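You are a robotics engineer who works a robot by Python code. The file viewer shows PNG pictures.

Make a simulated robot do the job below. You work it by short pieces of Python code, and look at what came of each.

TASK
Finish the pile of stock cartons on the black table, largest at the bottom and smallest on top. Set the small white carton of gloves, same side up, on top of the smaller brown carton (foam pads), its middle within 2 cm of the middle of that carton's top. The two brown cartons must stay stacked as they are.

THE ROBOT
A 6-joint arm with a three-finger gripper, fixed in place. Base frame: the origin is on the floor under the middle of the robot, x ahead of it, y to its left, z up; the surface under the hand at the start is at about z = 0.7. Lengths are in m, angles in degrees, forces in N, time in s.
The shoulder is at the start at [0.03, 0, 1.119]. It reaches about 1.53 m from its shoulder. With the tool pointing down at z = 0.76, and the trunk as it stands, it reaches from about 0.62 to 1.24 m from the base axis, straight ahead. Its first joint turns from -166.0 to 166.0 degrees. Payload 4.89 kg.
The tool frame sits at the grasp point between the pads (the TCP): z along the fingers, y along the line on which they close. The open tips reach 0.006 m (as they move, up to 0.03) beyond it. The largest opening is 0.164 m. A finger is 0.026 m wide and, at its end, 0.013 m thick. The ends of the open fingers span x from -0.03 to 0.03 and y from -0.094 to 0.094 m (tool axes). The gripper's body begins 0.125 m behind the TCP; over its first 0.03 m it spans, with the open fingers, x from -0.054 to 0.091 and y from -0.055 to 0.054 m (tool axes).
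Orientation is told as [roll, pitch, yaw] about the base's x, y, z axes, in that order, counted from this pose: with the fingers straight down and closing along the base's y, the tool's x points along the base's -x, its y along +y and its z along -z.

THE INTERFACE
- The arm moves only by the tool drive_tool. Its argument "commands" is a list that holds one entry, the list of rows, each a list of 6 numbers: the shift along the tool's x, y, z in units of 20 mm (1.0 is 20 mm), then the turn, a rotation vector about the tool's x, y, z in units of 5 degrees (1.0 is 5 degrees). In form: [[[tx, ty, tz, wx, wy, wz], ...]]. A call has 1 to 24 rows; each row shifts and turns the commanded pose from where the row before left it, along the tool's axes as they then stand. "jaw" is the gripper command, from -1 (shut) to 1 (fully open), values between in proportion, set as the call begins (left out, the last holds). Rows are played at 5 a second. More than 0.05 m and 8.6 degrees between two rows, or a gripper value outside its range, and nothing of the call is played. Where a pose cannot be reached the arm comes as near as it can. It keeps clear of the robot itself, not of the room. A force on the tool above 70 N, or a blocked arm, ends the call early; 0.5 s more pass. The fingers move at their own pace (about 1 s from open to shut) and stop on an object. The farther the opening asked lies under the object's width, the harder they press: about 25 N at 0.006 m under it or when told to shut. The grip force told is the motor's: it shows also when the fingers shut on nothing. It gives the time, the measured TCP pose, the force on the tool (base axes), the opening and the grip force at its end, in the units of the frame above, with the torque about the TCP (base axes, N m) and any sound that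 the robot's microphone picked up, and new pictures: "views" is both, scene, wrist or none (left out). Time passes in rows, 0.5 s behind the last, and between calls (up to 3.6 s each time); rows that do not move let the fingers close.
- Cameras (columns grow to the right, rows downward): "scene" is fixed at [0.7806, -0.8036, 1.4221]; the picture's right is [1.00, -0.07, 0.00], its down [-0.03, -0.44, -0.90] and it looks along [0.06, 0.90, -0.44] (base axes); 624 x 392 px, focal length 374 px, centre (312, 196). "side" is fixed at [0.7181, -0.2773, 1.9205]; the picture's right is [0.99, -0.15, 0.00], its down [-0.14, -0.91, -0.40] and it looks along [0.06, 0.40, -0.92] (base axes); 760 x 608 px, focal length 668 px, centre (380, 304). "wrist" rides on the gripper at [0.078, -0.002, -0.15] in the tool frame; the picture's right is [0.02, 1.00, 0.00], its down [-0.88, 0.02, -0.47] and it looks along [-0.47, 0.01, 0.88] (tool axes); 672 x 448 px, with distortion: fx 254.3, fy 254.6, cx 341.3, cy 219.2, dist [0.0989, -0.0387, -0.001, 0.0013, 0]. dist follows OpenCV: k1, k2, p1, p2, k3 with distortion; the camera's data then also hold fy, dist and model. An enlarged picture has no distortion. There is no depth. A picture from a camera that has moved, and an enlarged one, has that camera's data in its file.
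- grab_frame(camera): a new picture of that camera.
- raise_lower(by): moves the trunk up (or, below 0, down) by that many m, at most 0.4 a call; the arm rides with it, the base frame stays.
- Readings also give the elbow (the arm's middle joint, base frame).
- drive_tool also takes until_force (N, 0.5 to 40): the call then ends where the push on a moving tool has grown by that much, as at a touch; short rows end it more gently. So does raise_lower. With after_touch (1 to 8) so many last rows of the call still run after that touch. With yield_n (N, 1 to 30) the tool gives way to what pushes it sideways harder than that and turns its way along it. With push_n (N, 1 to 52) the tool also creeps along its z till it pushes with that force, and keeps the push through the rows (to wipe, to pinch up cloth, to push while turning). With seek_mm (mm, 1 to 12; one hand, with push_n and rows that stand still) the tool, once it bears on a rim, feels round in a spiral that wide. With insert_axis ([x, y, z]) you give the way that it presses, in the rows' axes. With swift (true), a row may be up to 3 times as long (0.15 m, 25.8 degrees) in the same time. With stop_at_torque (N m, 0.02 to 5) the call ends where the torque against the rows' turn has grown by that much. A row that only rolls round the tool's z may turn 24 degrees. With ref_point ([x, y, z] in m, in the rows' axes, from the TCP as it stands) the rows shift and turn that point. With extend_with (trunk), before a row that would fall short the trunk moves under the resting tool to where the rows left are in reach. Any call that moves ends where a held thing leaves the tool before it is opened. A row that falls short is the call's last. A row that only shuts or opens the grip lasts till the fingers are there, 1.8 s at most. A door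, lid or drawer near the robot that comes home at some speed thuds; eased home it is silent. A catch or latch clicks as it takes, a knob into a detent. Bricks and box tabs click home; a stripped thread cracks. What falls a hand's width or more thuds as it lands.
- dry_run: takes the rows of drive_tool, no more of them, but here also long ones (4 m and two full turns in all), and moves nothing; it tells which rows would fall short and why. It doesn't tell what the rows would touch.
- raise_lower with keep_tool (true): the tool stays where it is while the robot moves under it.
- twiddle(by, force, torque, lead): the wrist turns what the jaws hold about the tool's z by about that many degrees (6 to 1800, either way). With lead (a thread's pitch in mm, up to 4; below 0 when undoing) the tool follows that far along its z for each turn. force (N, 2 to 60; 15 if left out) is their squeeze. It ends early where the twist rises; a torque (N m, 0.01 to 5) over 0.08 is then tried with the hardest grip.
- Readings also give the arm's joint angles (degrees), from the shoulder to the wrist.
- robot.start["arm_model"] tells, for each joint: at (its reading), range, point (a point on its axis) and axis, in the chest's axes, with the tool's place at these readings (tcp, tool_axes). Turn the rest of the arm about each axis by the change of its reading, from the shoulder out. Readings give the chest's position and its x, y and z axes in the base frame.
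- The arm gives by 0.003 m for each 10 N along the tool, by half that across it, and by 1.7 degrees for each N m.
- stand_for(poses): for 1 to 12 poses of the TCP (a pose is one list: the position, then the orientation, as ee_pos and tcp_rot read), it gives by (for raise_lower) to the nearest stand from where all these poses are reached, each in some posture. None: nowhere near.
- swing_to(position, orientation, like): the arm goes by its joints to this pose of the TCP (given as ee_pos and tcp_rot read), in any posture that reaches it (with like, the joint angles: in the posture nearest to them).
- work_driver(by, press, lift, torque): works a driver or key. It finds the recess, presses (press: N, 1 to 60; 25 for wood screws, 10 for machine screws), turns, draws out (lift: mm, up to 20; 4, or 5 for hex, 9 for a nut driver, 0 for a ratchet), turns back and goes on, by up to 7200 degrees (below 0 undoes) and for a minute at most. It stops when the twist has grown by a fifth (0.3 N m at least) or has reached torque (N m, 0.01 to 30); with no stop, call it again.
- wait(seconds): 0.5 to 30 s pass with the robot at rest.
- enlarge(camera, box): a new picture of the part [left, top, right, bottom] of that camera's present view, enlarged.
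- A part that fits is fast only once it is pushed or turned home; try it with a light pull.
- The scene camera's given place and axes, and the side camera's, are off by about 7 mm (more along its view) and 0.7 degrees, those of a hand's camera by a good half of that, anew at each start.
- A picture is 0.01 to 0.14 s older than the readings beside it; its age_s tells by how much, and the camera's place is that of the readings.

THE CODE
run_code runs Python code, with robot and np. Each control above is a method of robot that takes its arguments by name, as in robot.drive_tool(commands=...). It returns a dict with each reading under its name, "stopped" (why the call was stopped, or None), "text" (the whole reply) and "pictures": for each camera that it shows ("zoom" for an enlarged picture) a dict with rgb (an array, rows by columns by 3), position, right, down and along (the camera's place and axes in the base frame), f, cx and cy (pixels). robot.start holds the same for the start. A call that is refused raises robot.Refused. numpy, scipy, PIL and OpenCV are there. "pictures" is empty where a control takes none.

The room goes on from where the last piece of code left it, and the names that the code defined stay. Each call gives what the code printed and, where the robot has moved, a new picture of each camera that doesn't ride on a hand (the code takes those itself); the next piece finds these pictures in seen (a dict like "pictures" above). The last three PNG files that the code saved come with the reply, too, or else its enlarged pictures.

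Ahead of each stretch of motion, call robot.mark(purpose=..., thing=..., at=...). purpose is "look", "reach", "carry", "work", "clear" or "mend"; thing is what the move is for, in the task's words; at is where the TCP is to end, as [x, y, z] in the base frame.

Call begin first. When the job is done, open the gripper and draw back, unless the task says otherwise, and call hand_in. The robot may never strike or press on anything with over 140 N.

Request:
begin()

```text
The code runs in /workdir/runs/start0.
time: 0.0
ee_pos: [0.5292, 0.2257, 1.3168]
tcp_rot: [0.0, 0.0, 0.0]
wrist_force: [0.3, -0.2, -0.3]
moment: [0.0, 0.0, 0.01]
gripper_width: 0.1634
gripper_force: 0.0
joint angles: [-24.4, -8.9, 0.0, 99.6, 0.0, 90.0, 24.5]
elbow: [-0.0549, -0.0387, 1.704]
trunk travel left (down, up): [-0.166, 0.224]
chest position: [0.0009, 0.0006, 1.1193]
chest axes: [[1.0, -0.0002, 0.0], [0.0002, 1.0, 0.0], [0.0, 0.0, 1.0]]
at 0 s; pictures: scene, side
```

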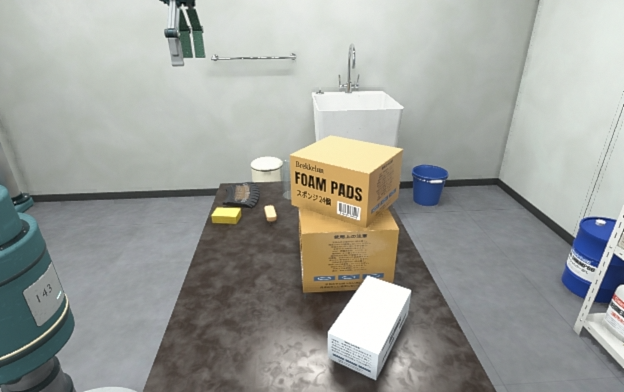

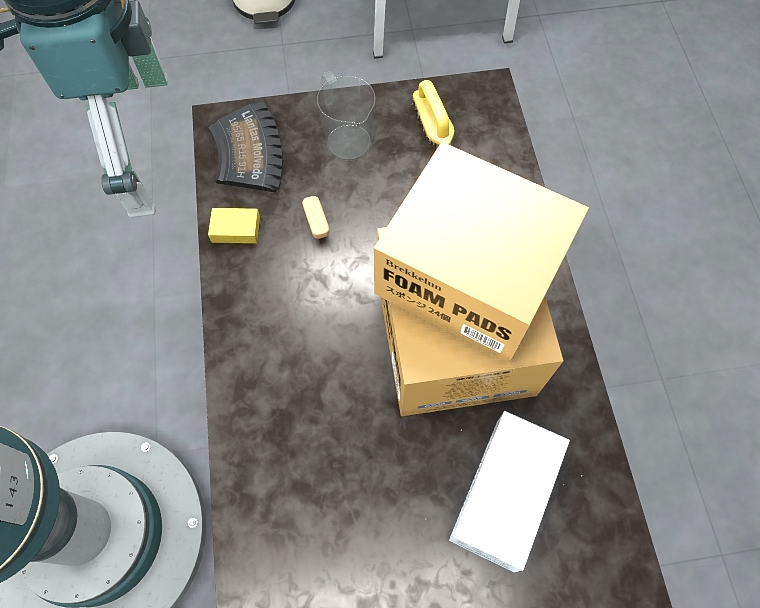

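```python
from PIL import Image
print(robot.start.keys())
print(robot.start['text'])
print(robot.start['arm_model'])
for k,v in robot.start['pictures'].items():
    print(k,{a:b for a,b in v.items() if a!='rgb'})
z1=robot.enlarge(camera='side',box=[420,390,620,590])
z2=robot.enlarge(camera='scene',box=[310,265,430,385])
for z in (z1,z2):
    p=z['pictures']['zoom']; print(p['rgb'].shape,{a:b for a,b in p.items() if a!='rgb'})
```

```text
dict_keys(['stopped', 'text', 'time', 'ee_pos', 'tcp_rot', 'wrist_force', 'moment', 'gripper_width', 'gripper_force', 'joint angles', 'elbow', 'trunk travel left (down, up)', 'chest position', 'chest axes', 'pictures', 'arm_model'])
time: 0.0
ee_pos: [0.5292, 0.2257, 1.3168]
tcp_rot: [0.0, 0.0, 0.0]
wrist_force: [0.3, -0.2, -0.3]
moment: [0.0, 0.0, 0.01]
gripper_width: 0.1634
gripper_force: 0.0
joint angles: [-24.4, -8.9, 0.0, 99.6, 0.0, 90.0, 24.5]
elbow: [-0.0549, -0.0387, 1.704]
trunk travel left (down, up): [-0.166, 0.224]
chest position: [0.0009, 0.0006, 1.1193]
chest axes: [[1.0, -0.0002, 0.0], [0.0002, 1.0, 0.0], [0.0, 0.0, 1.0]]
{'at': [-24.45, -8.88, 0.0, 99.59, 0.0, 90.0, 24.45], 'range': [[-164.0, 164.0], [-52.0, 84.0], [0.0, 0.0], [28.0, 167.0], [-164.0, 164.0], [-115.0, 115.0], [-172.0, 172.0]], 'point': [[0.03, 0.0, -0.178], [0.03, 0.0, 0.0], [0.005, -0.0114, 0.1757], [-0.0533, -0.0379, 0.5857], [0.4379, 0.1854, 0.4945], [0.5289, 0.2268, 0.4945], [0.5289, 0.2268, 0.4295]], 'axis': [[0.0, 0.0, -1.0], [0.0, 0.0, 0.0], [0.0, 0.0, 0.0], [0.0, 0.0, 0.0], [0.9104, 0.4138, 0.0], [-0.4138, 0.9104, -0.0001], [0.0001, 0.0, -1.0]], 'slides': [False, False, False, False, False, False, False], 'tcp': [0.5289, 0.2268, 0.1975], 'tool_axes': [[-1.0, 0.0001, -0.0001], [0.0001, 1.0, 0.0], [0.0001, 0.0, -1.0]]}
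scene {'position': array([ 0.7806, -0.8036,  1.4221]), 'right': array([ 0.9977, -0.0678,  0.    ]), 'down': array([-0.0298, -0.4381, -0.8984]), 'along': array([ 0.0609,  0.8963, -0.4391]), 'f': 373.5, 'cx': 312.0, 'cy': 196.0, 'age_s': 0.075}
wrist {'position': array([0.4515, 0.2254, 1.4671]), 'right': array([-2.330e-02,  9.998e-01, -4.000e-04]), 'down': array([0.881 , 0.0207, 0.4728]), 'along': array([ 0.4727,  0.0107, -0.8812]), 'f': 254.3, 'cx': 341.3, 'cy': 219.2, 'fy': 254.6, 'dist': array([ 0.0989, -0.0387, -0.001 ,  0.0013,  0.    ]), 'model': 'radial', 'age_s': 0.106}
side {'position': array([ 0.7181, -0.2773,  1.9205]), 'right': array([ 0.9884, -0.1519,  0.    ]), 'down': array([-0.1391, -0.9056, -0.4007]), 'along': array([ 0.0609,  0.396 , -0.9162]), 'f': 667.8, 'cx': 380.0, 'cy': 304.0, 'age_s': 0.089}
(608, 760, 3) {'position': array([ 0.7181, -0.2773,  1.9205]), 'right': array([ 0.9884, -0.1519,  0.    ]), 'down': array([-0.1391, -0.9056, -0.4007]), 'along': array([ 0.0609,  0.396 , -0.9162]), 'f': 2030.0, 'cx': -45.6, 'cy': -261.4, 'age_s': 0.089}
(392, 624, 3) {'position': array([ 0.7806, -0.8036,  1.4221]), 'right': array([ 0.9977, -0.0678,  0.    ]), 'down': array([-0.0298, -0.4381, -0.8984]), 'along': array([ 0.0609,  0.8963, -0.4391]), 'f': 1220.0, 'cx': 122.5, 'cy': -225.4, 'age_s': 0.075}
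at 0 s; pictures: 002_zoom.png, 003_zoom.png
```

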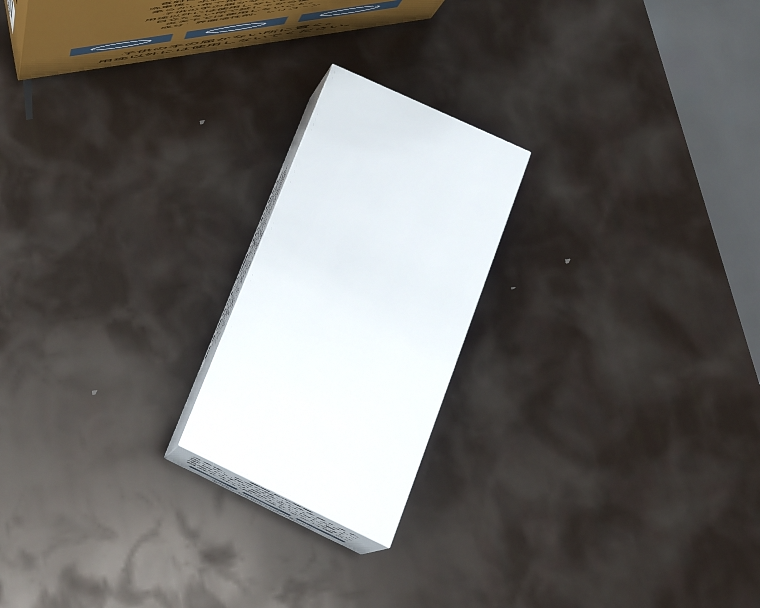

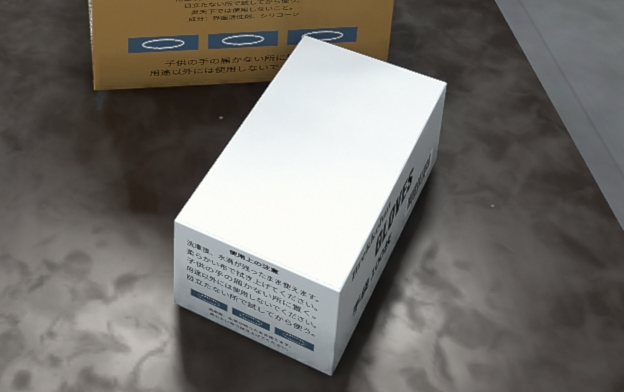

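```python
z3=robot.enlarge(camera='side',box=[350,130,620,430])
z4=robot.enlarge(camera='scene',box=[270,125,430,300])
w0=robot.grab_frame(camera='wrist')
for z in (z3,z4):
    p=z['pictures']['zoom']; print(p['rgb'].shape,{a:b for a,b in p.items() if a!='rgb'})
Image.fromarray(z3['pictures']['zoom']['rgb']).save('a.png')
Image.fromarray(z4['pictures']['zoom']['rgb']).save('b.png')
Image.fromarray(w0['pictures']['wrist']['rgb']).save('c.png')
```

```text
(608, 760, 3) {'position': array([ 0.7181, -0.2773,  1.9205]), 'right': array([ 0.9884, -0.1519,  0.    ]), 'down': array([-0.1391, -0.9056, -0.4007]), 'along': array([ 0.0609,  0.396 , -0.9162]), 'f': 1353.3, 'cx': 167.2, 'cy': 352.6, 'age_s': 0.089}
(392, 624, 3) {'position': array([ 0.7806, -0.8036,  1.4221]), 'right': array([ 0.9977, -0.0678,  0.    ]), 'down': array([-0.0298, -0.4381, -0.8984]), 'along': array([ 0.0609,  0.8963, -0.4391]), 'f': 836.6, 'cx': 226.9, 'cy': 159.0, 'age_s': 0.075}
at 0 s; pictures: a.png, b.png, c.png
```

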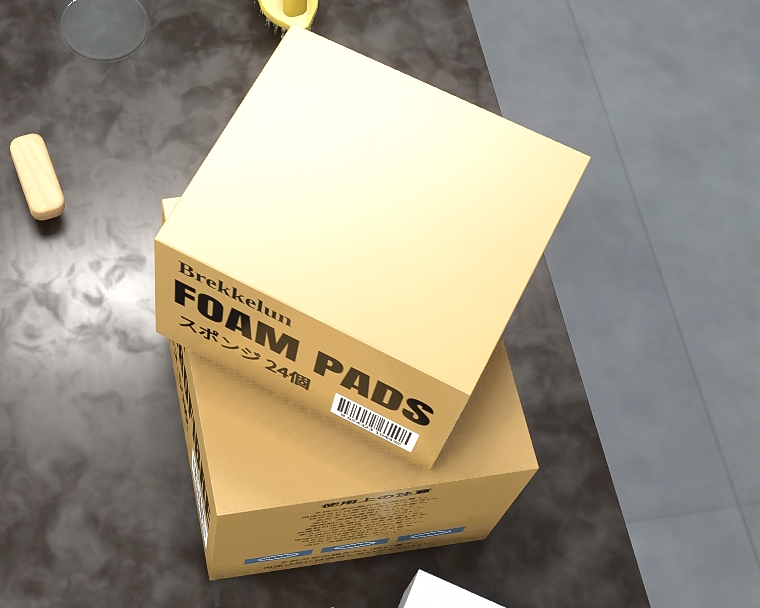

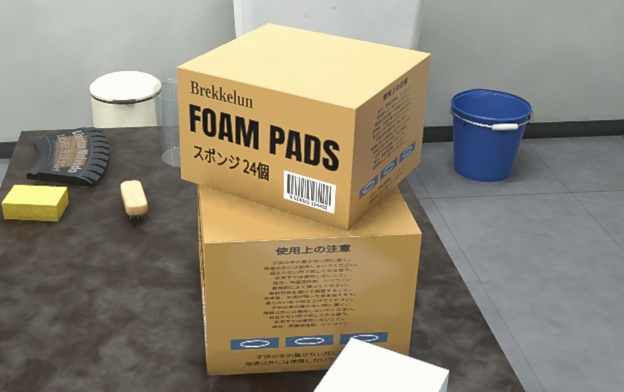

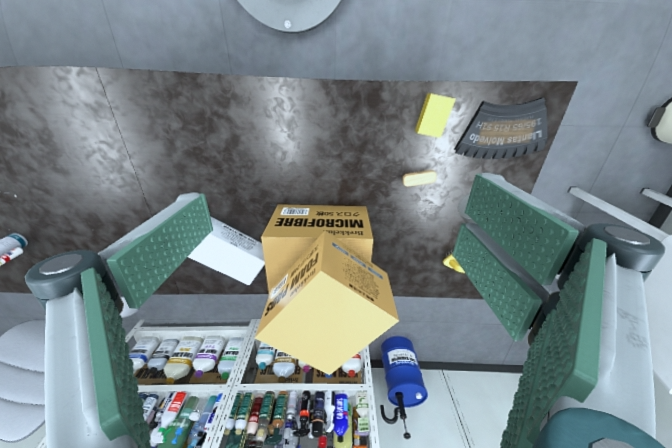

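```python
def ray(p,u,v):
    d=p['along']+p['right']*(u-p['cx'])/p['f']+p['down']*(v-p['cy'])/p.get('fy',p['f'])
    return np.array(p['position']),d/np.linalg.norm(d)
def tri(rs):
    A=np.zeros((3,3));b=np.zeros(3)
    for o,d in rs:
        M=np.eye(3)-np.outer(d,d);A+=M;b+=M@o
    x=np.linalg.solve(A,b)
    return x,[np.linalg.norm(np.cross(x-o,d)) for o,d in rs]
P1,P2,P3,P4=[z['pictures']['zoom'] for z in (z1,z2,z3,z4)]
np.set_printoptions(precision=4,suppress=True)
W=[((332,64),(304,36)),((531,152),(447,83)),((390,547),(340,288)),((178,445),(174,220)),((164,457),(175,304)),((360,554),(332,376))]
Wp=[]
for a,b in W:
    x,e=tri([ray(P1,*a),ray(P2,*b)]);Wp.append(x);print(x,np.array(e))
B=[((292,25),(268,23)),((590,157),(431,53)),((470,394),(356,108)),((155,238),(177,67)),((156,331),(181,179)),((432,467),(348,230)),((538,468),(421,234)),((218,516),(204,242)),((211,580),(207,375))]
Bp=[]
for a,b in B:
    x,e=tri([ray(P3,*a),ray(P4,*b)]);Bp.append(x);print(x,np.array(e))
Wp=np.array(Wp);Bp=np.array(Bp)
for Q in (Wp,Bp):
    print(Q[:4].mean(0),[np.linalg.norm(Q[i]-Q[(i+1)%4]) for i in range(4)],[np.degrees(np.arctan2(*(Q[(i+1)%4]-Q[i])[1::-1])) for i in range(4)])
z5=robot.enlarge(camera='wrist',box=[170,190,430,385])
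P5=z5['pictures']['zoom'];print({a:b for a,b in P5.items() if a!='rgb'})
z6=robot.enlarge(camera='side',box=[0,0,250,240])
z7=robot.enlarge(camera='scene',box=[130,0,250,80])
```

```text
[ 0.9766 -0.0229  0.7993] [0.004 0.004]
[ 1.0736 -0.0888  0.8011] [0.0038 0.0038]
[ 0.9477 -0.2747  0.8042] [0.0038 0.0038]
[ 0.8511 -0.2092  0.8   ] [0.0042 0.0042]
[ 0.8522 -0.2095  0.7213] [0.0052 0.0052]
[ 0.9476 -0.2756  0.7252] [0.0047 0.0047]
[0.9139 0.3454 1.0723] [0.0035 0.0035]
[1.1063 0.1956 1.0738] [0.0034 0.0034]
[0.9753 0.0284 1.0711] [0.0029 0.0029]
[0.7826 0.1806 1.0687] [0.0029 0.0029]
[0.7828 0.1788 0.9131] [0.0038 0.0038]
[0.9769 0.0287 0.9167] [0.0025 0.0025]
[1.0595 0.0155 0.9156] [0.0031 0.0031]
[0.8064 0.0156 0.9154] [0.0036 0.0036]
[0.807  0.0139 0.7227] [0.0043 0.0043]
[ 0.9622 -0.1489  0.8012] [np.float64(0.11724287198868809), np.float64(0.22455070364145688), np.float64(0.11682712102904834), np.float64(0.224588755610071)] [np.float64(-34.169994541696475), np.float64(-124.07983660142702), np.float64(145.85795971367227), np.float64(56.04166687591953)]
[0.9445 0.1875 1.0715] [np.float64(0.24384464658134566), np.float64(0.21245710079834057), np.float64(0.24554130732002444), np.float64(0.21080014085705215)] [np.float64(-37.9038251001545), np.float64(-128.09592809010897), np.float64(141.7032300019697), np.float64(51.44493603522394)]
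{'position': array([0.4515, 0.2254, 1.4671]), 'right': array([-0.0233,  0.9998, -0.0004]), 'down': array([0.881 , 0.0207, 0.4728]), 'along': array([ 0.4727,  0.0107, -0.8812]), 'f': 601.6, 'cx': 428.5, 'cy': 68.5, 'age_s': 0.106}
at 0 s; pictures: 007_zoom.png, 008_zoom.png, 009_zoom.png
```

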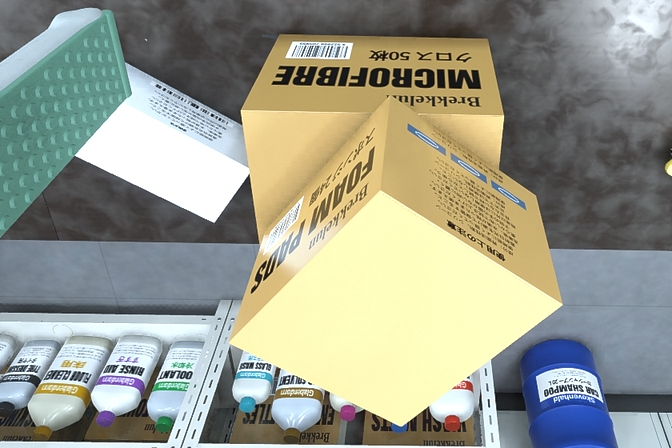

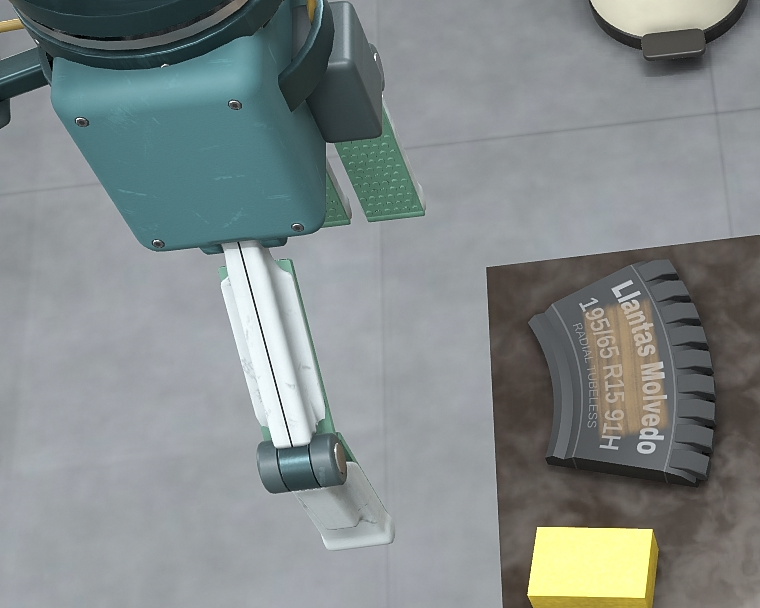

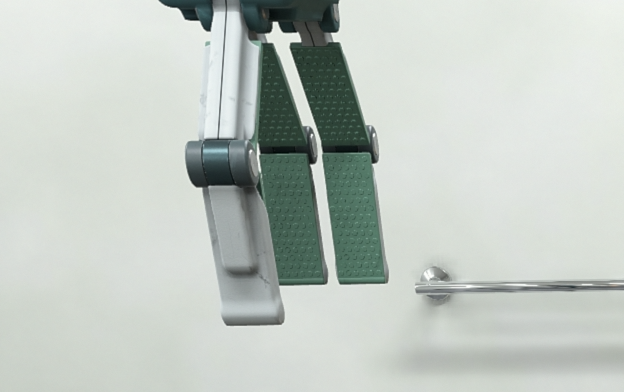

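```python
from scipy.optimize import least_squares
from scipy.spatial.transform import Rotation as Rot
P6,P7=z6['pictures']['zoom'],z7['pictures']['zoom']
def camR(p):
    M=np.array([p['right'],p['down'],p['along']]).T
    U,_,Vt=np.linalg.svd(M);return U@Vt
def proj(p,X,d=np.zeros(6)):
    R=camR(p);o=np.array(p['position'])+R@d[:3];R=R@Rot.from_rotvec(d[3:]).as_matrix()
    c=R.T@(np.array(X)-o)
    return np.array([p['cx']+p['f']*c[0]/c[2],p['cy']+p.get('fy',p['f'])*c[1]/c[2]])
def corner(b,sx,sy,z):
    c,s=np.cos(b[2]),np.sin(b[2]);a=sx*b[3]/2;e=sy*b[4]/2
    return np.array([b[0]+c*a-s*e,b[1]+s*a+c*e,z])
# params: 0:18 cams (side,scene,wrist); 18 table z; white 19:25 ; foam 25:31; big 31:37
x0=np.r_[np.zeros(18),0.722, 0.962,-0.149,np.radians(-34),0.117,0.2245,0.079, 0.9445,0.1875,np.radians(-38),0.245,0.211,0.155, 0.933,0.17,0,0.253,0.31,0.193]
def pt(x,name,sx,sy,top):
    zt=x[18]
    if name=='w': b=x[19:25];z=zt+top*b[5]
    if name=='b': b=x[31:37];z=zt+top*b[5]
    if name=='f': b=x[25:31];z=zt+x[36]+top*b[5]
    return corner(b,sx,sy,z)
obs=[]
wk=[('w',-1,1,1),('w',1,1,1),('w',1,-1,1),('w',-1,-1,1),('w',-1,-1,0),('w',1,-1,0)]
bk=[('f',-1,1,1),('f',1,1,1),('f',1,-1,1),('f',-1,-1,1),('f',-1,-1,0),('f',1,-1,0),('b',1,-1,1),('b',-1,-1,1),('b',-1,-1,0)]
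for k,(a,b) in zip(wk,W): obs+=[(0,P1,k,a,1.),(1,P2,k,b,1.)]
for k,(a,b) in zip(bk,B): obs+=[(0,P3,k,a,1.),(1,P4,k,b,1.)]
obs+=[(0,P3,('b',1,-1,0),(485,539),1.),(0,P3,('b',-1,1,1),(162,199),1.)]
for k,a in [(('f',-1,-1,1),(380,191)),(('f',1,-1,1),(229,343)),(('f',1,1,1),(401,426)),(('f',-1,1,1),(563,303)),(('f',-1,-1,0),(388,94)),(('f',-1,1,0),(535,195)),
            (('b',-1,-1,1),(241,110)),(('b',-1,1,1),(504,115)),(('b',-1,-1,0),(279,34)),(('b',-1,1,0),(488,39)),(('w',1,1,1),(214,222))]:
    obs.append((2,P5,k,a,1.))
T0=np.array(robot.start['ee_pos'])
fixed=[(0,P6,T0+[0.03,0.082,-0.006],(424,215),5),(0,P6,T0+[0.004,0.082,-0.006],(367,221),5),(0,P6,T0+[-0.013,-0.092,-0.004],(327,549),6),(0,P6,T0+[0.013,-0.092,-0.004],(393,543),6),
(1,P7,T0+[0.03,0.082,-0.006],(386,283),4),(1,P7,T0+[0.004,0.082,-0.006],(337,283),4),(1,P7,T0+[-0.013,-0.09,-0.006],(223,325),4),(1,P7,T0+[0.013,-0.09,-0.006],(284,324),4)]
def res(x):
    r=[]
    for ci,p,k,uv,s in obs: r+=list((proj(p,pt(x,*k),x[6*ci:6*ci+6])-uv)/s)
    for ci,p,X,uv,s in fixed: r+=list((proj(p,X,x[6*ci:6*ci+6])-uv)/s)
    for ci,k in enumerate((1,1,0.55)):
        r+=list(x[6*ci:6*ci+3]/(k*np.array([0.005,0.005,0.008])))+list(x[6*ci+3:6*ci+6]/(k*np.radians(0.45)))
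    return np.array(r)
for ci,p,X,uv,s in fixed: print(proj(p,X),uv)
sol=least_squares(res,x0);X=sol.x
sd=np.sqrt(np.diag(np.linalg.inv(sol.jac.T@sol.jac)))
def show(X,sd):
    for i in range(3): print('cam',X[6*i:6*i+3],np.degrees(X[6*i+3:6*i+6]))
    print('table',X[18],sd[18])
    for n,i in (('w',19),('f',25),('b',31)): print(n,X[i:i+6],np.degrees(X[i+2]),sd[i:i+6])
show(X,sd);print(np.round(sol.fun,1))
```

```text
[429.7533 199.351 ] (424, 215)
[372.8656 206.0469] (367, 221)
[336.0244 529.4441] (327, 549)
[398.7547 521.348 ] (393, 543)
[384.2473 285.7335] (386, 283)
[337.3482 286.0722] (337, 283)
[224.6872 325.1316] (223, 325)
[280.0967 324.6623] (284, 324)
cam [ 0.0029 -0.0026  0.0027] [ 0.3843 -0.0682  0.035 ]
cam [-0.001   0.0024  0.0016] [-0.0142 -0.1411  0.4562]
cam [ 0.0004 -0.0006  0.0054] [0.1737 0.0873 0.0527]
table 0.706157011177466 0.004177802936604528
w [ 0.9643 -0.1364 -0.5934  0.1183  0.2272  0.08  ] -33.997906552292825 [0.0026 0.0026 0.0032 0.0008 0.0013 0.001 ]
f [ 0.9475  0.2024 -0.6607  0.2476  0.2166  0.1582] -37.85750230801496 [0.0023 0.002  0.0032 0.0014 0.0013 0.0011]
b [ 0.9351  0.1731 -0.0011  0.2568  0.288   0.1984] -0.06374497362853464 [0.0024 0.0021 0.0035 0.0016 0.0017 0.0016]
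[ 0.4  0.2  0.1 -1.2 -0.6  0.4 -0.8 -1.  -0.9  0.2  0.3  2.2  0.5 -0.4
  0.8 -0.6  0.4  0.2 -1.4 -0.9  1.1 -0.6 -0.2  0.4 -0.4 -0.8 -0.6  0.7
  0.1 -0.4 -0.6  0.7  1.  -0.6  0.6 -0.4 -0.   0.5  0.4 -0.4  0.8  0.1
  0.4 -0.4 -1.8  2.3  0.6  0.8  0.1  0.2  0.4 -1.  -0.4 -0.5  0.2  0.3
 -0.5 -0.   0.4  1.  -0.4 -0.3  0.3 -0.6 -0.3 -0.7  0.4 -0.3  0.4 -0.3
 -1.1  0.6  2.   0.8  0.5 -0.5 -1.1  0.3 -0.3  0.5  0.4 -0.1 -0.3 -0.6
 -0.4  0.2  0.1  0.2  0.1  0.4  0.4 -0.4 -0.1 -0.7 -0.3  0.4  0.2  0.6
  0.7 -0.1 -0.7 -0.1  0.6 -0.5  0.3  0.9 -0.2  0.1 -0.2  0.5  0.2 -0.
 -0.3  1.   0.2 -0.2  1.2  0.7  0.4  0.2]
at 0 s; pictures: none, as the robot has not moved
```

```python
R0=np.diag([-1.,1.,-1.])
def Rof(rpy): return Rot.from_euler('xyz',rpy,degrees=True).as_matrix()@R0
def rows_for(p0,Rs,poses):
    rows=[];p=np.array(p0,float);R=Rs
    for q,Q in poses:
        t=R.T@(np.array(q)-p)/0.02;w=np.degrees(Rot.from_matrix(R.T@Q).as_rotvec())/5
        rows.append([float(a) for a in np.r_[t,w]]);p=np.array(q);R=Q
    return rows
def bez(C,n=400):
    from math import comb
    C=np.array(C,float);k=len(C)-1;t=np.linspace(0,1,n)[:,None]
    return sum(comb(k,i)*t**i*(1-t)**(k-i)*C[i] for i in range(k+1))
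def prof(n,a=3,b=4):
    v=np.array([min(1,(i+0.7)/a,(n-i-0.3)/b) for i in range(n)]);return np.cumsum(v)/v.sum()
def along(path,s):
    L=np.r_[0,np.cumsum(np.linalg.norm(np.diff(path,axis=0),axis=1))]
    return np.array([np.interp(s*L[-1],L,path[:,i]) for i in range(3)]).T
pre=np.array([X[19],X[20],0.865])
path=bez([T0,[0.75,-0.02,1.27],[pre[0],pre[1]-0.01,1.16],pre])
s=prof(24);pts=along(path,s)
yaw=56*np.clip(s/0.8,0,1)
poses=[(p,Rof([0,0,y])) for p,y in zip(pts,yaw)]
rows=rows_for(T0,Rof([0,0,0]),poses)
def boxdist(p,b,z0,z1):
    c,s_=np.cos(b[2]),np.sin(b[2]);d=p[:2]-b[:2];l=np.array([c*d[0]+s_*d[1],-s_*d[0]+c*d[1],p[2]-(z0+z1)/2])
    return np.linalg.norm(np.maximum(np.abs(l)-[b[3]/2,b[4]/2,(z1-z0)/2],0))
hand=[np.array([a,b,c]) for a in(-.03,.03) for b in(-.105,.105) for c in(0.01,-.06)]+[np.array([a,b,c]) for a in(-.07,.11) for b in(-.07,.07) for c in(-.125,-.2,-.3)]
for (p,R),r in zip(poses,rows):
    print(p,round(np.linalg.norm(r[:3])*.02,3),round(r[5]*5,1),round(min(min(boxdist(p+R@h,X[25:31],.904,1.063),boxdist(p+R@h,X[31:37],.706,.904)) for h in hand),3))
print(robot.dry_run(commands=[rows])['text'])
print(robot.stand_for(poses=[[.964,-.136,.75,0,0,56],[.964,-.136,1.15,0,0,56],[.9475,.2024,1.16,0,0,52],[.9475,.2024,1.1,0,0,52],[.9475,.2024,1.27,0,0,52]])['text'])
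```

```text
[0.5352 0.2191 1.3155] 0.009 -0.8 0.335
[0.5498 0.2031 1.3122] 0.022 -1.9 0.325
[0.5732 0.1781 1.3066] 0.035 -3.0 0.311
[0.5997 0.1509 1.2994] 0.039 -3.3 0.291
[0.6264 0.1242 1.2914] 0.039 -3.3 0.268
[0.6534 0.0982 1.2823] 0.039 -3.3 0.246
[0.6807 0.0728 1.2719] 0.039 -3.3 0.227
[0.708  0.0482 1.2602] 0.039 -3.3 0.21
[0.7354 0.0244 1.2469] 0.039 -3.3 0.196
[0.7626 0.0016 1.2318] 0.039 -3.3 0.185
[ 0.7895 -0.0202  1.2147] 0.039 -3.3 0.174
[ 0.8158 -0.0408  1.1954] 0.039 -3.3 0.162
[ 0.8412 -0.0599  1.1735] 0.039 -3.3 0.15
[ 0.8653 -0.0774  1.1489] 0.039 -3.3 0.139
[ 0.8876 -0.0929  1.1215] 0.039 -3.3 0.13
[ 0.9077 -0.1062  1.0914] 0.039 -3.3 0.126
[ 0.925  -0.1172  1.0586] 0.039 -3.3 0.129
[ 0.9392 -0.1256  1.0238] 0.039 -3.3 0.125
[ 0.9502 -0.1316  0.9872] 0.039 -0.1 0.102
[ 0.9578 -0.1352  0.9496] 0.039 0.0 0.088
[ 0.9622 -0.1368  0.9142] 0.036 0.0 0.082
[ 0.9639 -0.1369  0.8882] 0.026 0.0 0.082
[ 0.9643 -0.1366  0.8718] 0.016 0.0 0.082
[ 0.9643 -0.1364  0.865 ] 0.007 0.0 0.082
every row is in reach
by: 0.1
at 0 s; pictures: scene, side
```

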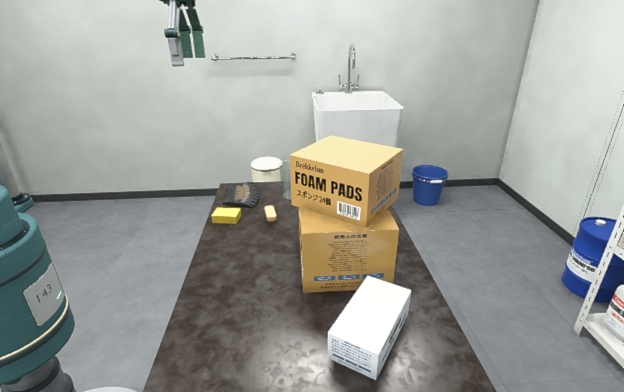

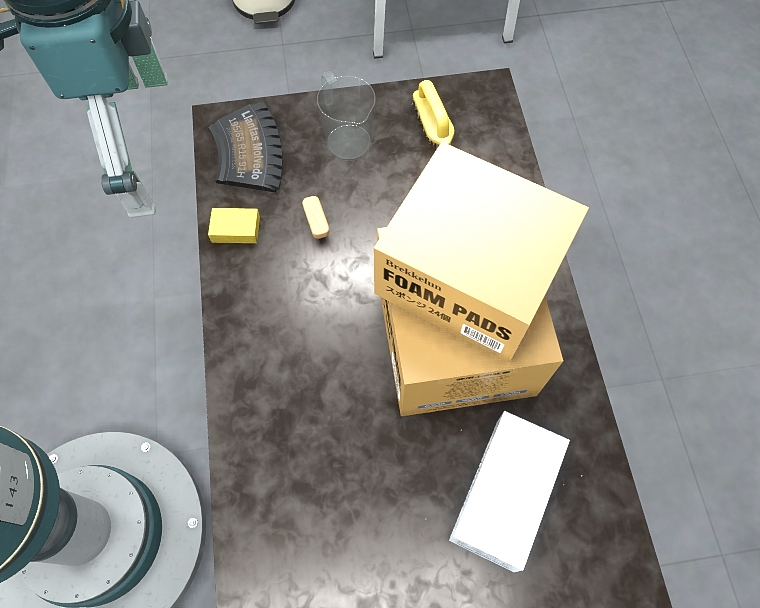

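```python
for q in [[.964,-.136,.75,0,0,56],[.964,-.136,1.15,0,0,56],[.9475,.2024,1.1,0,0,52],[.9475,.2024,1.16,0,0,52],[.9475,.2024,1.2,0,0,52],[.9475,.2024,1.23,0,0,52],[.9475,.2024,1.27,0,0,52],[.88,.19,1.27,0,0,52]]:
    print(q,robot.stand_for(poses=[q])['text'])
L=[[.964,-.136,1.0,56],[.964,-.136,.75,56],[.964,-.16,1.15,56],[.9475,.2024,1.15,52],[.9475,.2024,1.1,52],[.9475,.2024,1.18,52],[.9475,.2024,1.21,52],[.9475,.2024,1.24,52],[.9475,.2024,1.27,52]]
print(robot.dry_run(commands=[rows_for(T0,Rof([0,0,0]),[(l[:3],Rof([0,0,l[3]])) for l in L])])['text'])
```

```text
[0.964, -0.136, 0.75, 0, 0, 56] by: 0.0
[0.964, -0.136, 1.15, 0, 0, 56] by: 0.0
[0.9475, 0.2024, 1.1, 0, 0, 52] by: 0.0
[0.9475, 0.2024, 1.16, 0, 0, 52] by: 0.0
[0.9475, 0.2024, 1.2, 0, 0, 52] by: 0.1
[0.9475, 0.2024, 1.23, 0, 0, 52] by: 0.1
[0.9475, 0.2024, 1.27, 0, 0, 52] by: 0.2
[0.88, 0.19, 1.27, 0, 0, 52] by: 0.0
every row is in reach
at 0 s; pictures: scene, side
```

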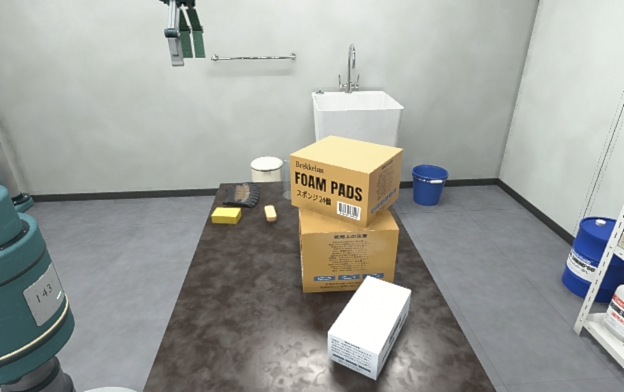

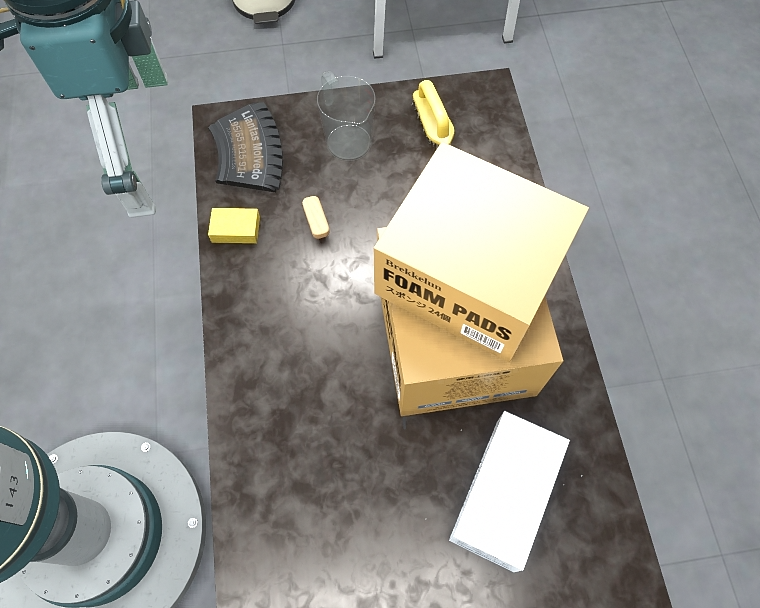

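```python
robot.mark(purpose='reach',thing='small white carton of gloves',at=[float(pre[0]),float(pre[1]),0.75])
r1=robot.drive_tool(commands=[rows],jaw=1,views='wrist')
cmd=poses[-1]
print(r1['text'])
z8=robot.enlarge(camera='wrist',box=[130,60,550,448]);P8=z8['pictures']['zoom'];print({a:b for a,b in P8.items() if a!='rgb'})
for k in [('w',-1,1,1),('w',1,1,1),('w',1,-1,1),('w',-1,-1,1),('b',-1,-1,0),('b',1,-1,0),('b',-1,-1,1),('b',1,-1,1)]: print(k,proj(P8,pt(X,*k),X[12:18]))
Image.fromarray(r1['pictures']['wrist']['rgb']).save('a.png');Image.fromarray(P8['rgb']).save('b.png')
```

```text
time: 5.2
ee_pos: [0.9642, -0.1357, 0.8633]
tcp_rot: [0.0, 0.2, 56.0]
wrist_force: [0.4, 0.0, 0.0]
moment: [-0.03, 0.01, 0.0]
gripper_width: 0.1634
gripper_force: 0.1
joint angles: [8.2, 47.0, 0.0, 131.5, -0.2, 90.0, -64.2]
elbow: [0.4595, -0.0628, 1.5238]
joints allow a turn about the tool's z of: [230.0, -100.0]
trunk travel left (down, up): [-0.166, 0.224]
chest position: [0.001, 0.0006, 1.1193]
chest axes: [[1.0, 0.0, -0.0001], [0.0, 1.0, 0.0], [0.0001, 0.0, 1.0]]
{'position': array([ 0.9217, -0.1999,  1.0148]), 'right': array([-0.8398,  0.5429,  0.0012]), 'down': array([0.4793, 0.7405, 0.4711]), 'along': array([ 0.2549,  0.3962, -0.8821]), 'f': 306.5, 'cx': 338.0, 'cy': 185.4, 'age_s': 0.098}
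('w', -1, 1, 1) [396.4056 252.1322]
('w', 1, 1, 1) [269.4441 250.449 ]
('w', 1, -1, 1) [236.1574 -55.387 ]
('w', -1, -1, 1) [438.4647 -50.3551]
('b', -1, -1, 0) [542.9431 157.8482]
('b', 1, -1, 0) [341.1242 258.4249]
('b', -1, -1, 1) [778.2209 312.0045]
('b', 1, -1, 1) [344.4575 447.7298]
at 5 s; pictures: scene, side, a.png, b.png
```

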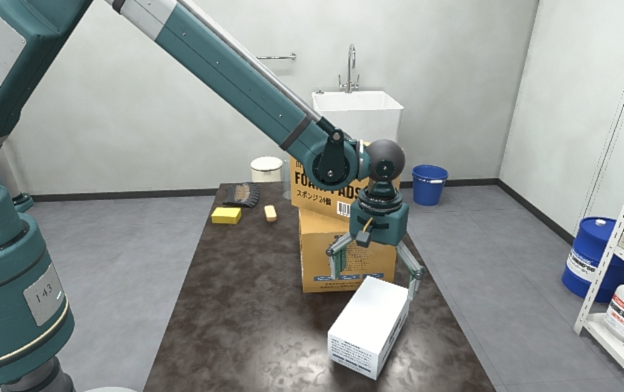

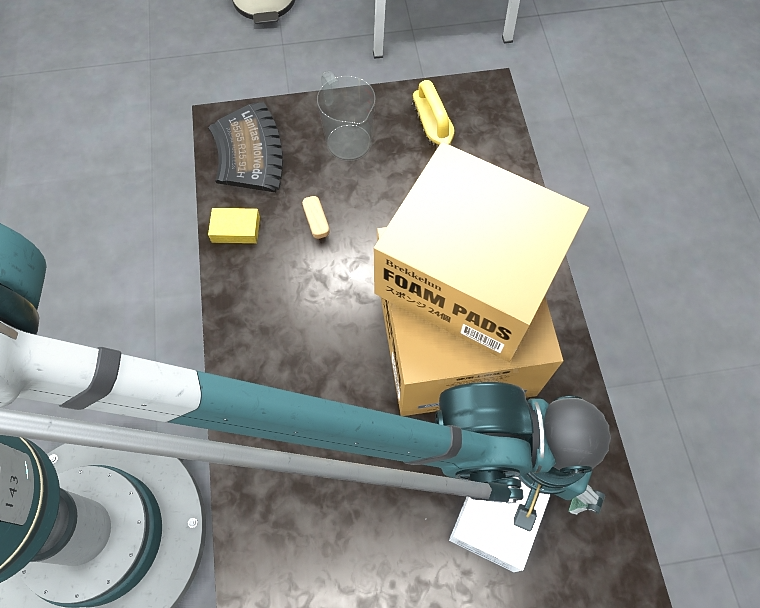

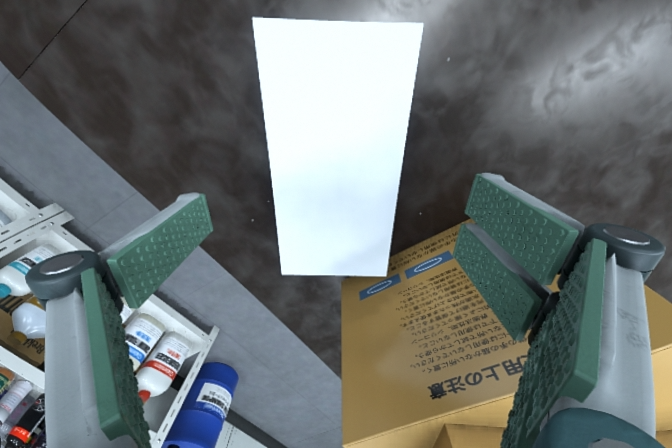

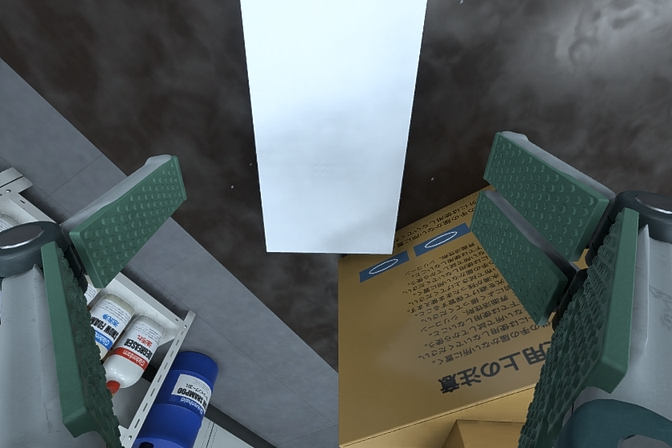

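```python
import cv2
def und(p,uv):
    K=np.array([[p['f'],0,p['cx']],[0,p['fy'],p['cy']],[0,0,1]])
    return cv2.undistortPoints(np.array([[uv]],float),K,np.array(p['dist'],float),P=K)[0,0]
Pw=r1['pictures']['wrist']
for k,a in [(('w',1,-1,1),(251.5,16.5)),(('w',-1,-1,1),(423.5,23)),(('w',1,1,1),(281,274.5)),(('w',-1,1,1),(386.5,276))]:
    obs.append((2,Pw,k,und(Pw,a),1.))
obs.append((2,P8,('b',1,-1,0),(338.5,261),1.5))
sol=least_squares(res,X);X=sol.x;sd=np.sqrt(np.diag(np.linalg.inv(sol.jac.T@sol.jac)));show(X,sd);print(np.round(sol.fun,1))
```

```text
cam [ 0.0034 -0.0029  0.0016] [ 0.452  -0.0685 -0.0887]
cam [0.0014 0.0028 0.    ] [-0.0383 -0.222   0.3992]
cam [ 0.0017 -0.0018  0.0044] [ 0.1648  0.2325 -0.1105]
table 0.7023222441575703 0.002109043468523589
w [ 0.9668 -0.1344 -0.5923  0.1189  0.2283  0.0803] -33.93689491735726 [0.0013 0.0012 0.0025 0.0004 0.0007 0.0008]
f [ 0.949   0.2058 -0.6583  0.2488  0.2178  0.159 ] -37.71660812460675 [0.0009 0.001  0.0027 0.0007 0.0008 0.0007]
b [0.9367 0.1764 0.0017 0.2581 0.2894 0.1994] 0.09734934918728659 [0.001  0.0011 0.003  0.0008 0.0009 0.001 ]
[ 0.6  0.2  0.3 -1.1 -0.4  0.6 -0.7 -0.8 -0.9  0.3  0.3  2.2  0.4 -0.7
  0.9 -0.7  0.2  0.1 -1.3 -1.2  1.  -0.4 -0.2  0.2 -0.4 -1.  -0.7  0.7
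  0.1 -0.6 -0.7  0.8  1.1 -0.8  0.6 -0.2 -0.   0.4  0.3 -0.3  0.6  0.3
  0.3 -0.3 -1.9  2.4  0.6  0.9  0.2 -0.1  0.4 -1.  -0.4 -0.6  0.3  0.4
 -0.7  0.2  0.4  1.  -0.4 -0.2  0.1 -0.6 -0.1 -0.6  0.4 -0.4  0.3 -0.4
 -1.3  0.6  2.   0.9  0.3 -0.4 -0.9  0.4 -0.3  0.7  0.5 -0.  -0.4 -0.5
 -0.6  0.1 -0.3  0.5 -0.2 -0.9  1.   0.3  0.2  0.3  0.1 -1.   0.4  0.7
  0.4  0.8  0.5 -0.1 -0.1 -0.4 -0.4  0.2  0.2  0.4  0.5 -0.3 -0.9 -0.3
  0.7 -0.6  0.2  1.  -0.2 -0.2  0.3  0.6  0.  -0.1 -0.5  0.9  0.6 -0.6
  1.   0.7  0.9 -0.4]
at 5 s; pictures: none, as the robot has not moved
```

```python
def go(poses,**kw):
    global cmd
    r=robot.drive_tool(commands=[rows_for(cmd[0],cmd[1],poses)],**kw)
    cmd=poses[-1] if not r['stopped'] else (np.array(r['ee_pos']),Rof(r['tcp_rot']))
    print(r['text']);return r
G=np.array([X[19],X[20],0.748])
robot.mark(purpose='reach',thing='small white carton of gloves',at=G.tolist())
r2=go([(cmd[0]+(G-cmd[0])*a,Rof([0,0,56])) for a in prof(7,2,3)])
if not r2['stopped'] and np.linalg.norm(r2['wrist_force'])<3:
    r3=go([cmd]*4,jaw=-1,views='wrist')
    Image.fromarray(r3['pictures']['wrist']['rgb']).save('a.png')
    z=robot.enlarge(camera='scene',box=[300,250,450,390]);Image.fromarray(z['pictures']['zoom']['rgb']).save('b.png')
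```

```text
time: 7.0
ee_pos: [0.9659, -0.1336, 0.7475]
tcp_rot: [0.0, 0.2, 56.0]
wrist_force: [0.0, -1.0, 0.2]
moment: [0.02, 0.01, 0.02]
gripper_width: 0.1634
gripper_force: 0.1
joint angles: [8.1, 55.2, 0.0, 139.1, -0.1, 90.1, -64.0]
elbow: [0.5132, -0.0685, 1.4562]
joints allow a turn about the tool's z of: [230.0, -100.0]
trunk travel left (down, up): [-0.166, 0.224]
chest position: [0.001, 0.0006, 1.1193]
chest axes: [[1.0, 0.0, -0.0001], [0.0, 1.0, 0.0], [0.0001, 0.0, 1.0]]
time: 8.8
ee_pos: [0.9655, -0.1334, 0.748]
tcp_rot: [-0.1, 0.1, 56.1]
wrist_force: [-1.6, -0.1, 2.0]
mean force: [-0.15, -0.08, 0.73]
moment: [-0.83, -0.47, 0.02]
gripper_width: 0.1186
gripper_force: 24.5
joint angles: [8.1, 55.2, 0.0, 139.1, -0.2, 90.0, -64.1]
elbow: [0.5114, -0.069, 1.4597]
joints allow a turn about the tool's z of: [230.0, -100.0]
trunk travel left (down, up): [-0.166, 0.224]
chest position: [0.0009, 0.0006, 1.1193]
chest axes: [[1.0, 0.0, 0.0], [0.0, 1.0, 0.0], [0.0, 0.0, 1.0]]
at 9 s; pictures: scene, side, a.png, b.png
```

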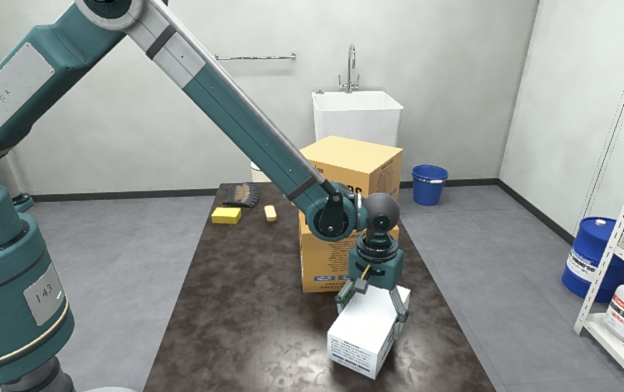

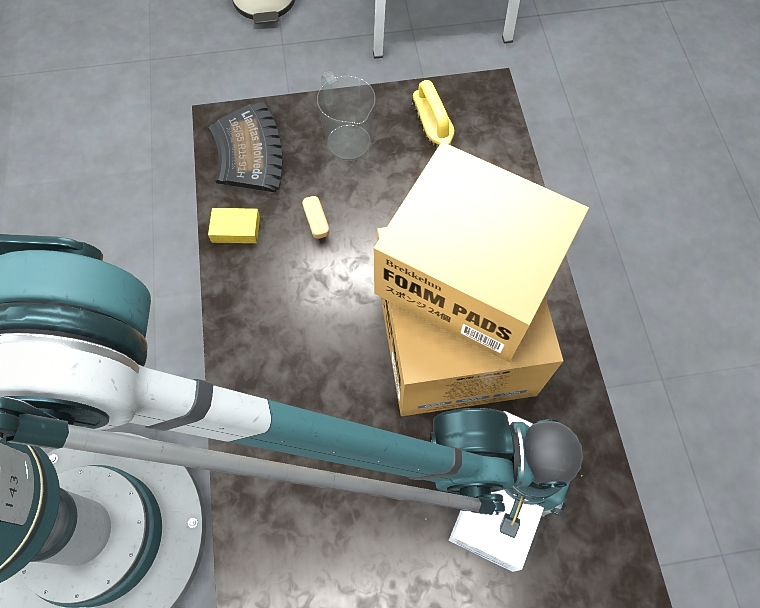

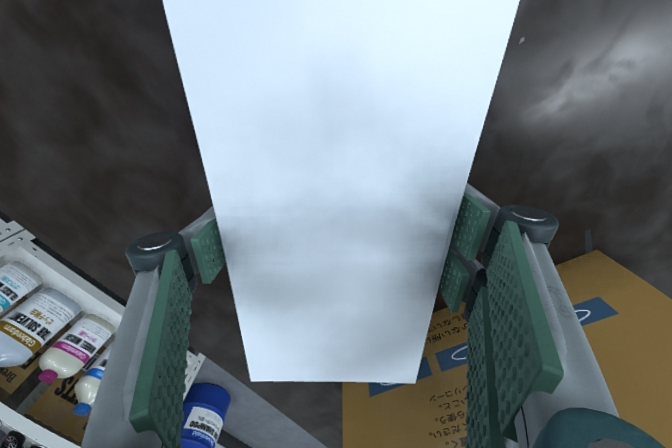

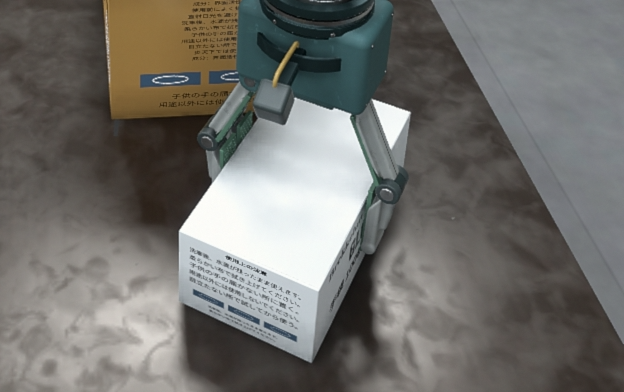

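```python
zt=X[18]+X[36]+X[30]
place=np.array([X[25],X[26],zt+(0.748-X[18])]);print(place)
robot.mark(purpose='carry',thing='small white carton of gloves',at=place.tolist())
q=G+[0,-0.008,0.06]
r4=go([(G+(q-G)*a,Rof([0,0,56])) for a in (0.1,0.35,0.7,1)],views='wrist')
Image.fromarray(r4['pictures']['wrist']['rgb']).save('a.png')
z=robot.enlarge(camera='scene',box=[300,230,450,390]);Image.fromarray(z['pictures']['zoom']['rgb']).save('b.png')
```

```text
[0.949  0.2058 1.1065]
time: 10.1
ee_pos: [0.9656, -0.1412, 0.8067]
tcp_rot: [0.0, 0.2, 55.9]
wrist_force: [0.3, 1.5, -5.7]
moment: [0.01, -0.05, 0.01]
gripper_width: 0.118
gripper_force: 24.6
joint angles: [8.5, 51.0, 0.0, 135.3, -0.2, 90.0, -64.5]
elbow: [0.4869, -0.0669, 1.491]
joints allow a turn about the tool's z of: [230.0, -100.0]
trunk travel left (down, up): [-0.166, 0.224]
chest position: [0.0011, 0.0006, 1.1192]
chest axes: [[1.0, 0.0, -0.0002], [0.0, 1.0, 0.0], [0.0002, 0.0, 1.0]]
at 10 s; pictures: scene, side, a.png, b.png
```

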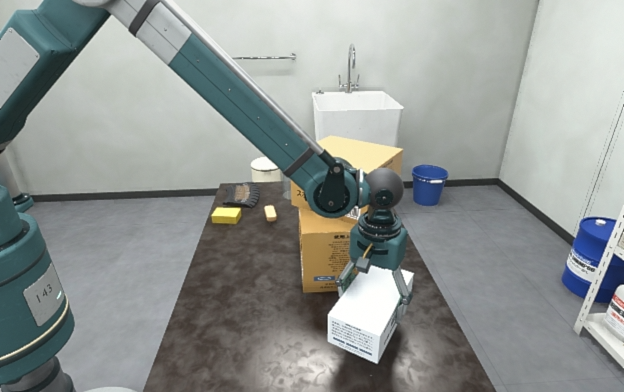

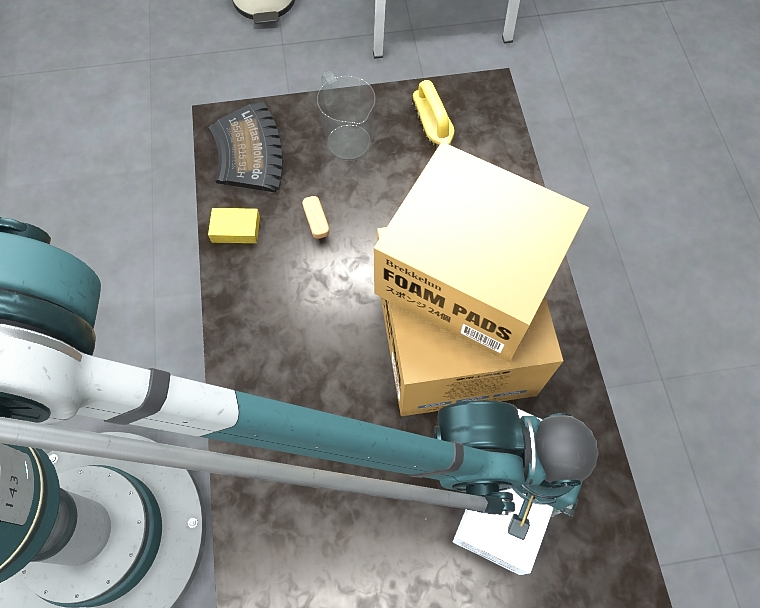

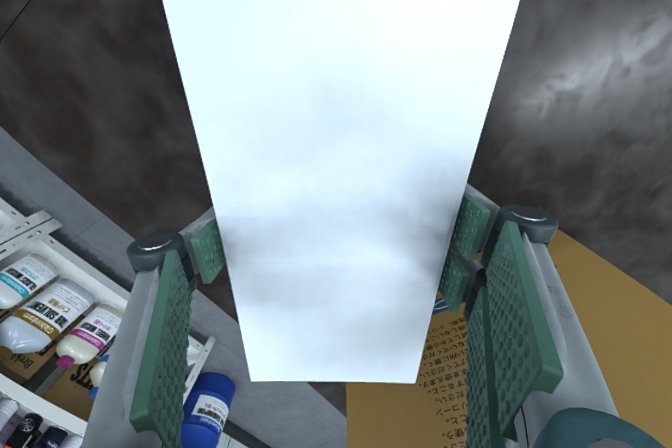

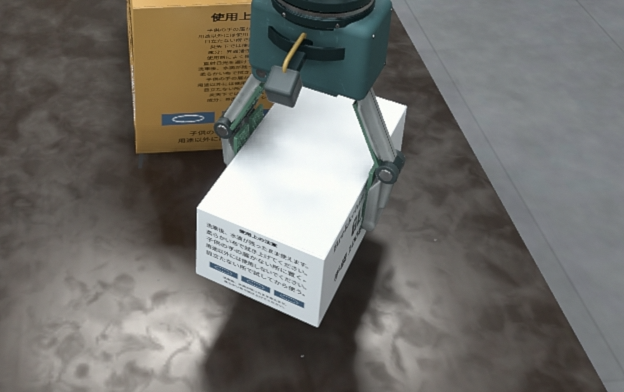

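```python
yawP=90+np.degrees(X[27])
hov=place+[0,0,0.022]
path=bez([cmd[0],[0.966,-0.16,1.02],[0.965,-0.20,1.20],[0.962,-0.13,1.20],[0.955,0.05,1.15],[place[0],place[1]-0.005,1.175],hov])
s=prof(22,3,5);pts=along(path,s)
posesC=[(p,Rof([0,0,56+(yawP-56)*min(1,a/0.9)])) for p,a in zip(pts,s)]
rowsC=rows_for(cmd[0],cmd[1],posesC)
ctn=[np.array([a,b,c]) for a in np.linspace(-.115,.115,24) for b in np.linspace(-.06,.06,13) for c in(0.046,-.035)]
for (p,R),r in zip(posesC,rowsC):
    print(p,round(np.linalg.norm(r[:3])*.02,3),round(min(min(boxdist(p+R@h,X[25:31],.902,zt),boxdist(p+R@h,X[31:37],.702,.902)) for h in ctn+hand),3))
print(robot.dry_run(commands=[rowsC])['text'])
```

```text
[ 0.9668 -0.1431  0.8167] 0.009 0.046
[ 0.9667 -0.145   0.8377] 0.021 0.048
[ 0.9665 -0.1483  0.871 ] 0.034 0.051
[ 0.9664 -0.152   0.9081] 0.037 0.055
[ 0.9661 -0.1554  0.9452] 0.037 0.059
[ 0.9659 -0.158   0.9823] 0.037 0.07
[ 0.9655 -0.159   1.0196] 0.037 0.074
[ 0.965  -0.1571  1.0567] 0.037 0.072
[ 0.9643 -0.1499  1.0932] 0.037 0.065
[ 0.9631 -0.1331  1.1262] 0.037 0.052
[ 0.9617 -0.1046  1.1498] 0.037 0.047
[ 0.96   -0.0697  1.1621] 0.037 0.055
[ 0.9584 -0.0328  1.1672] 0.037 0.06
[0.9569 0.0044 1.1682] 0.037 0.061
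[0.9554 0.0416 1.1671] 0.037 0.06
[0.9539 0.0787 1.1645] 0.037 0.058
[0.9524 0.1157 1.1608] 0.037 0.054
[0.9511 0.1503 1.1559] 0.035 0.049
[0.95   0.1772 1.1501] 0.028 0.043
[0.9493 0.1958 1.1425] 0.02 0.036
[0.949  0.2044 1.1335] 0.012 0.027
[0.949  0.2058 1.1285] 0.005 0.022
every row is in reach
at 10 s; pictures: scene, side
```

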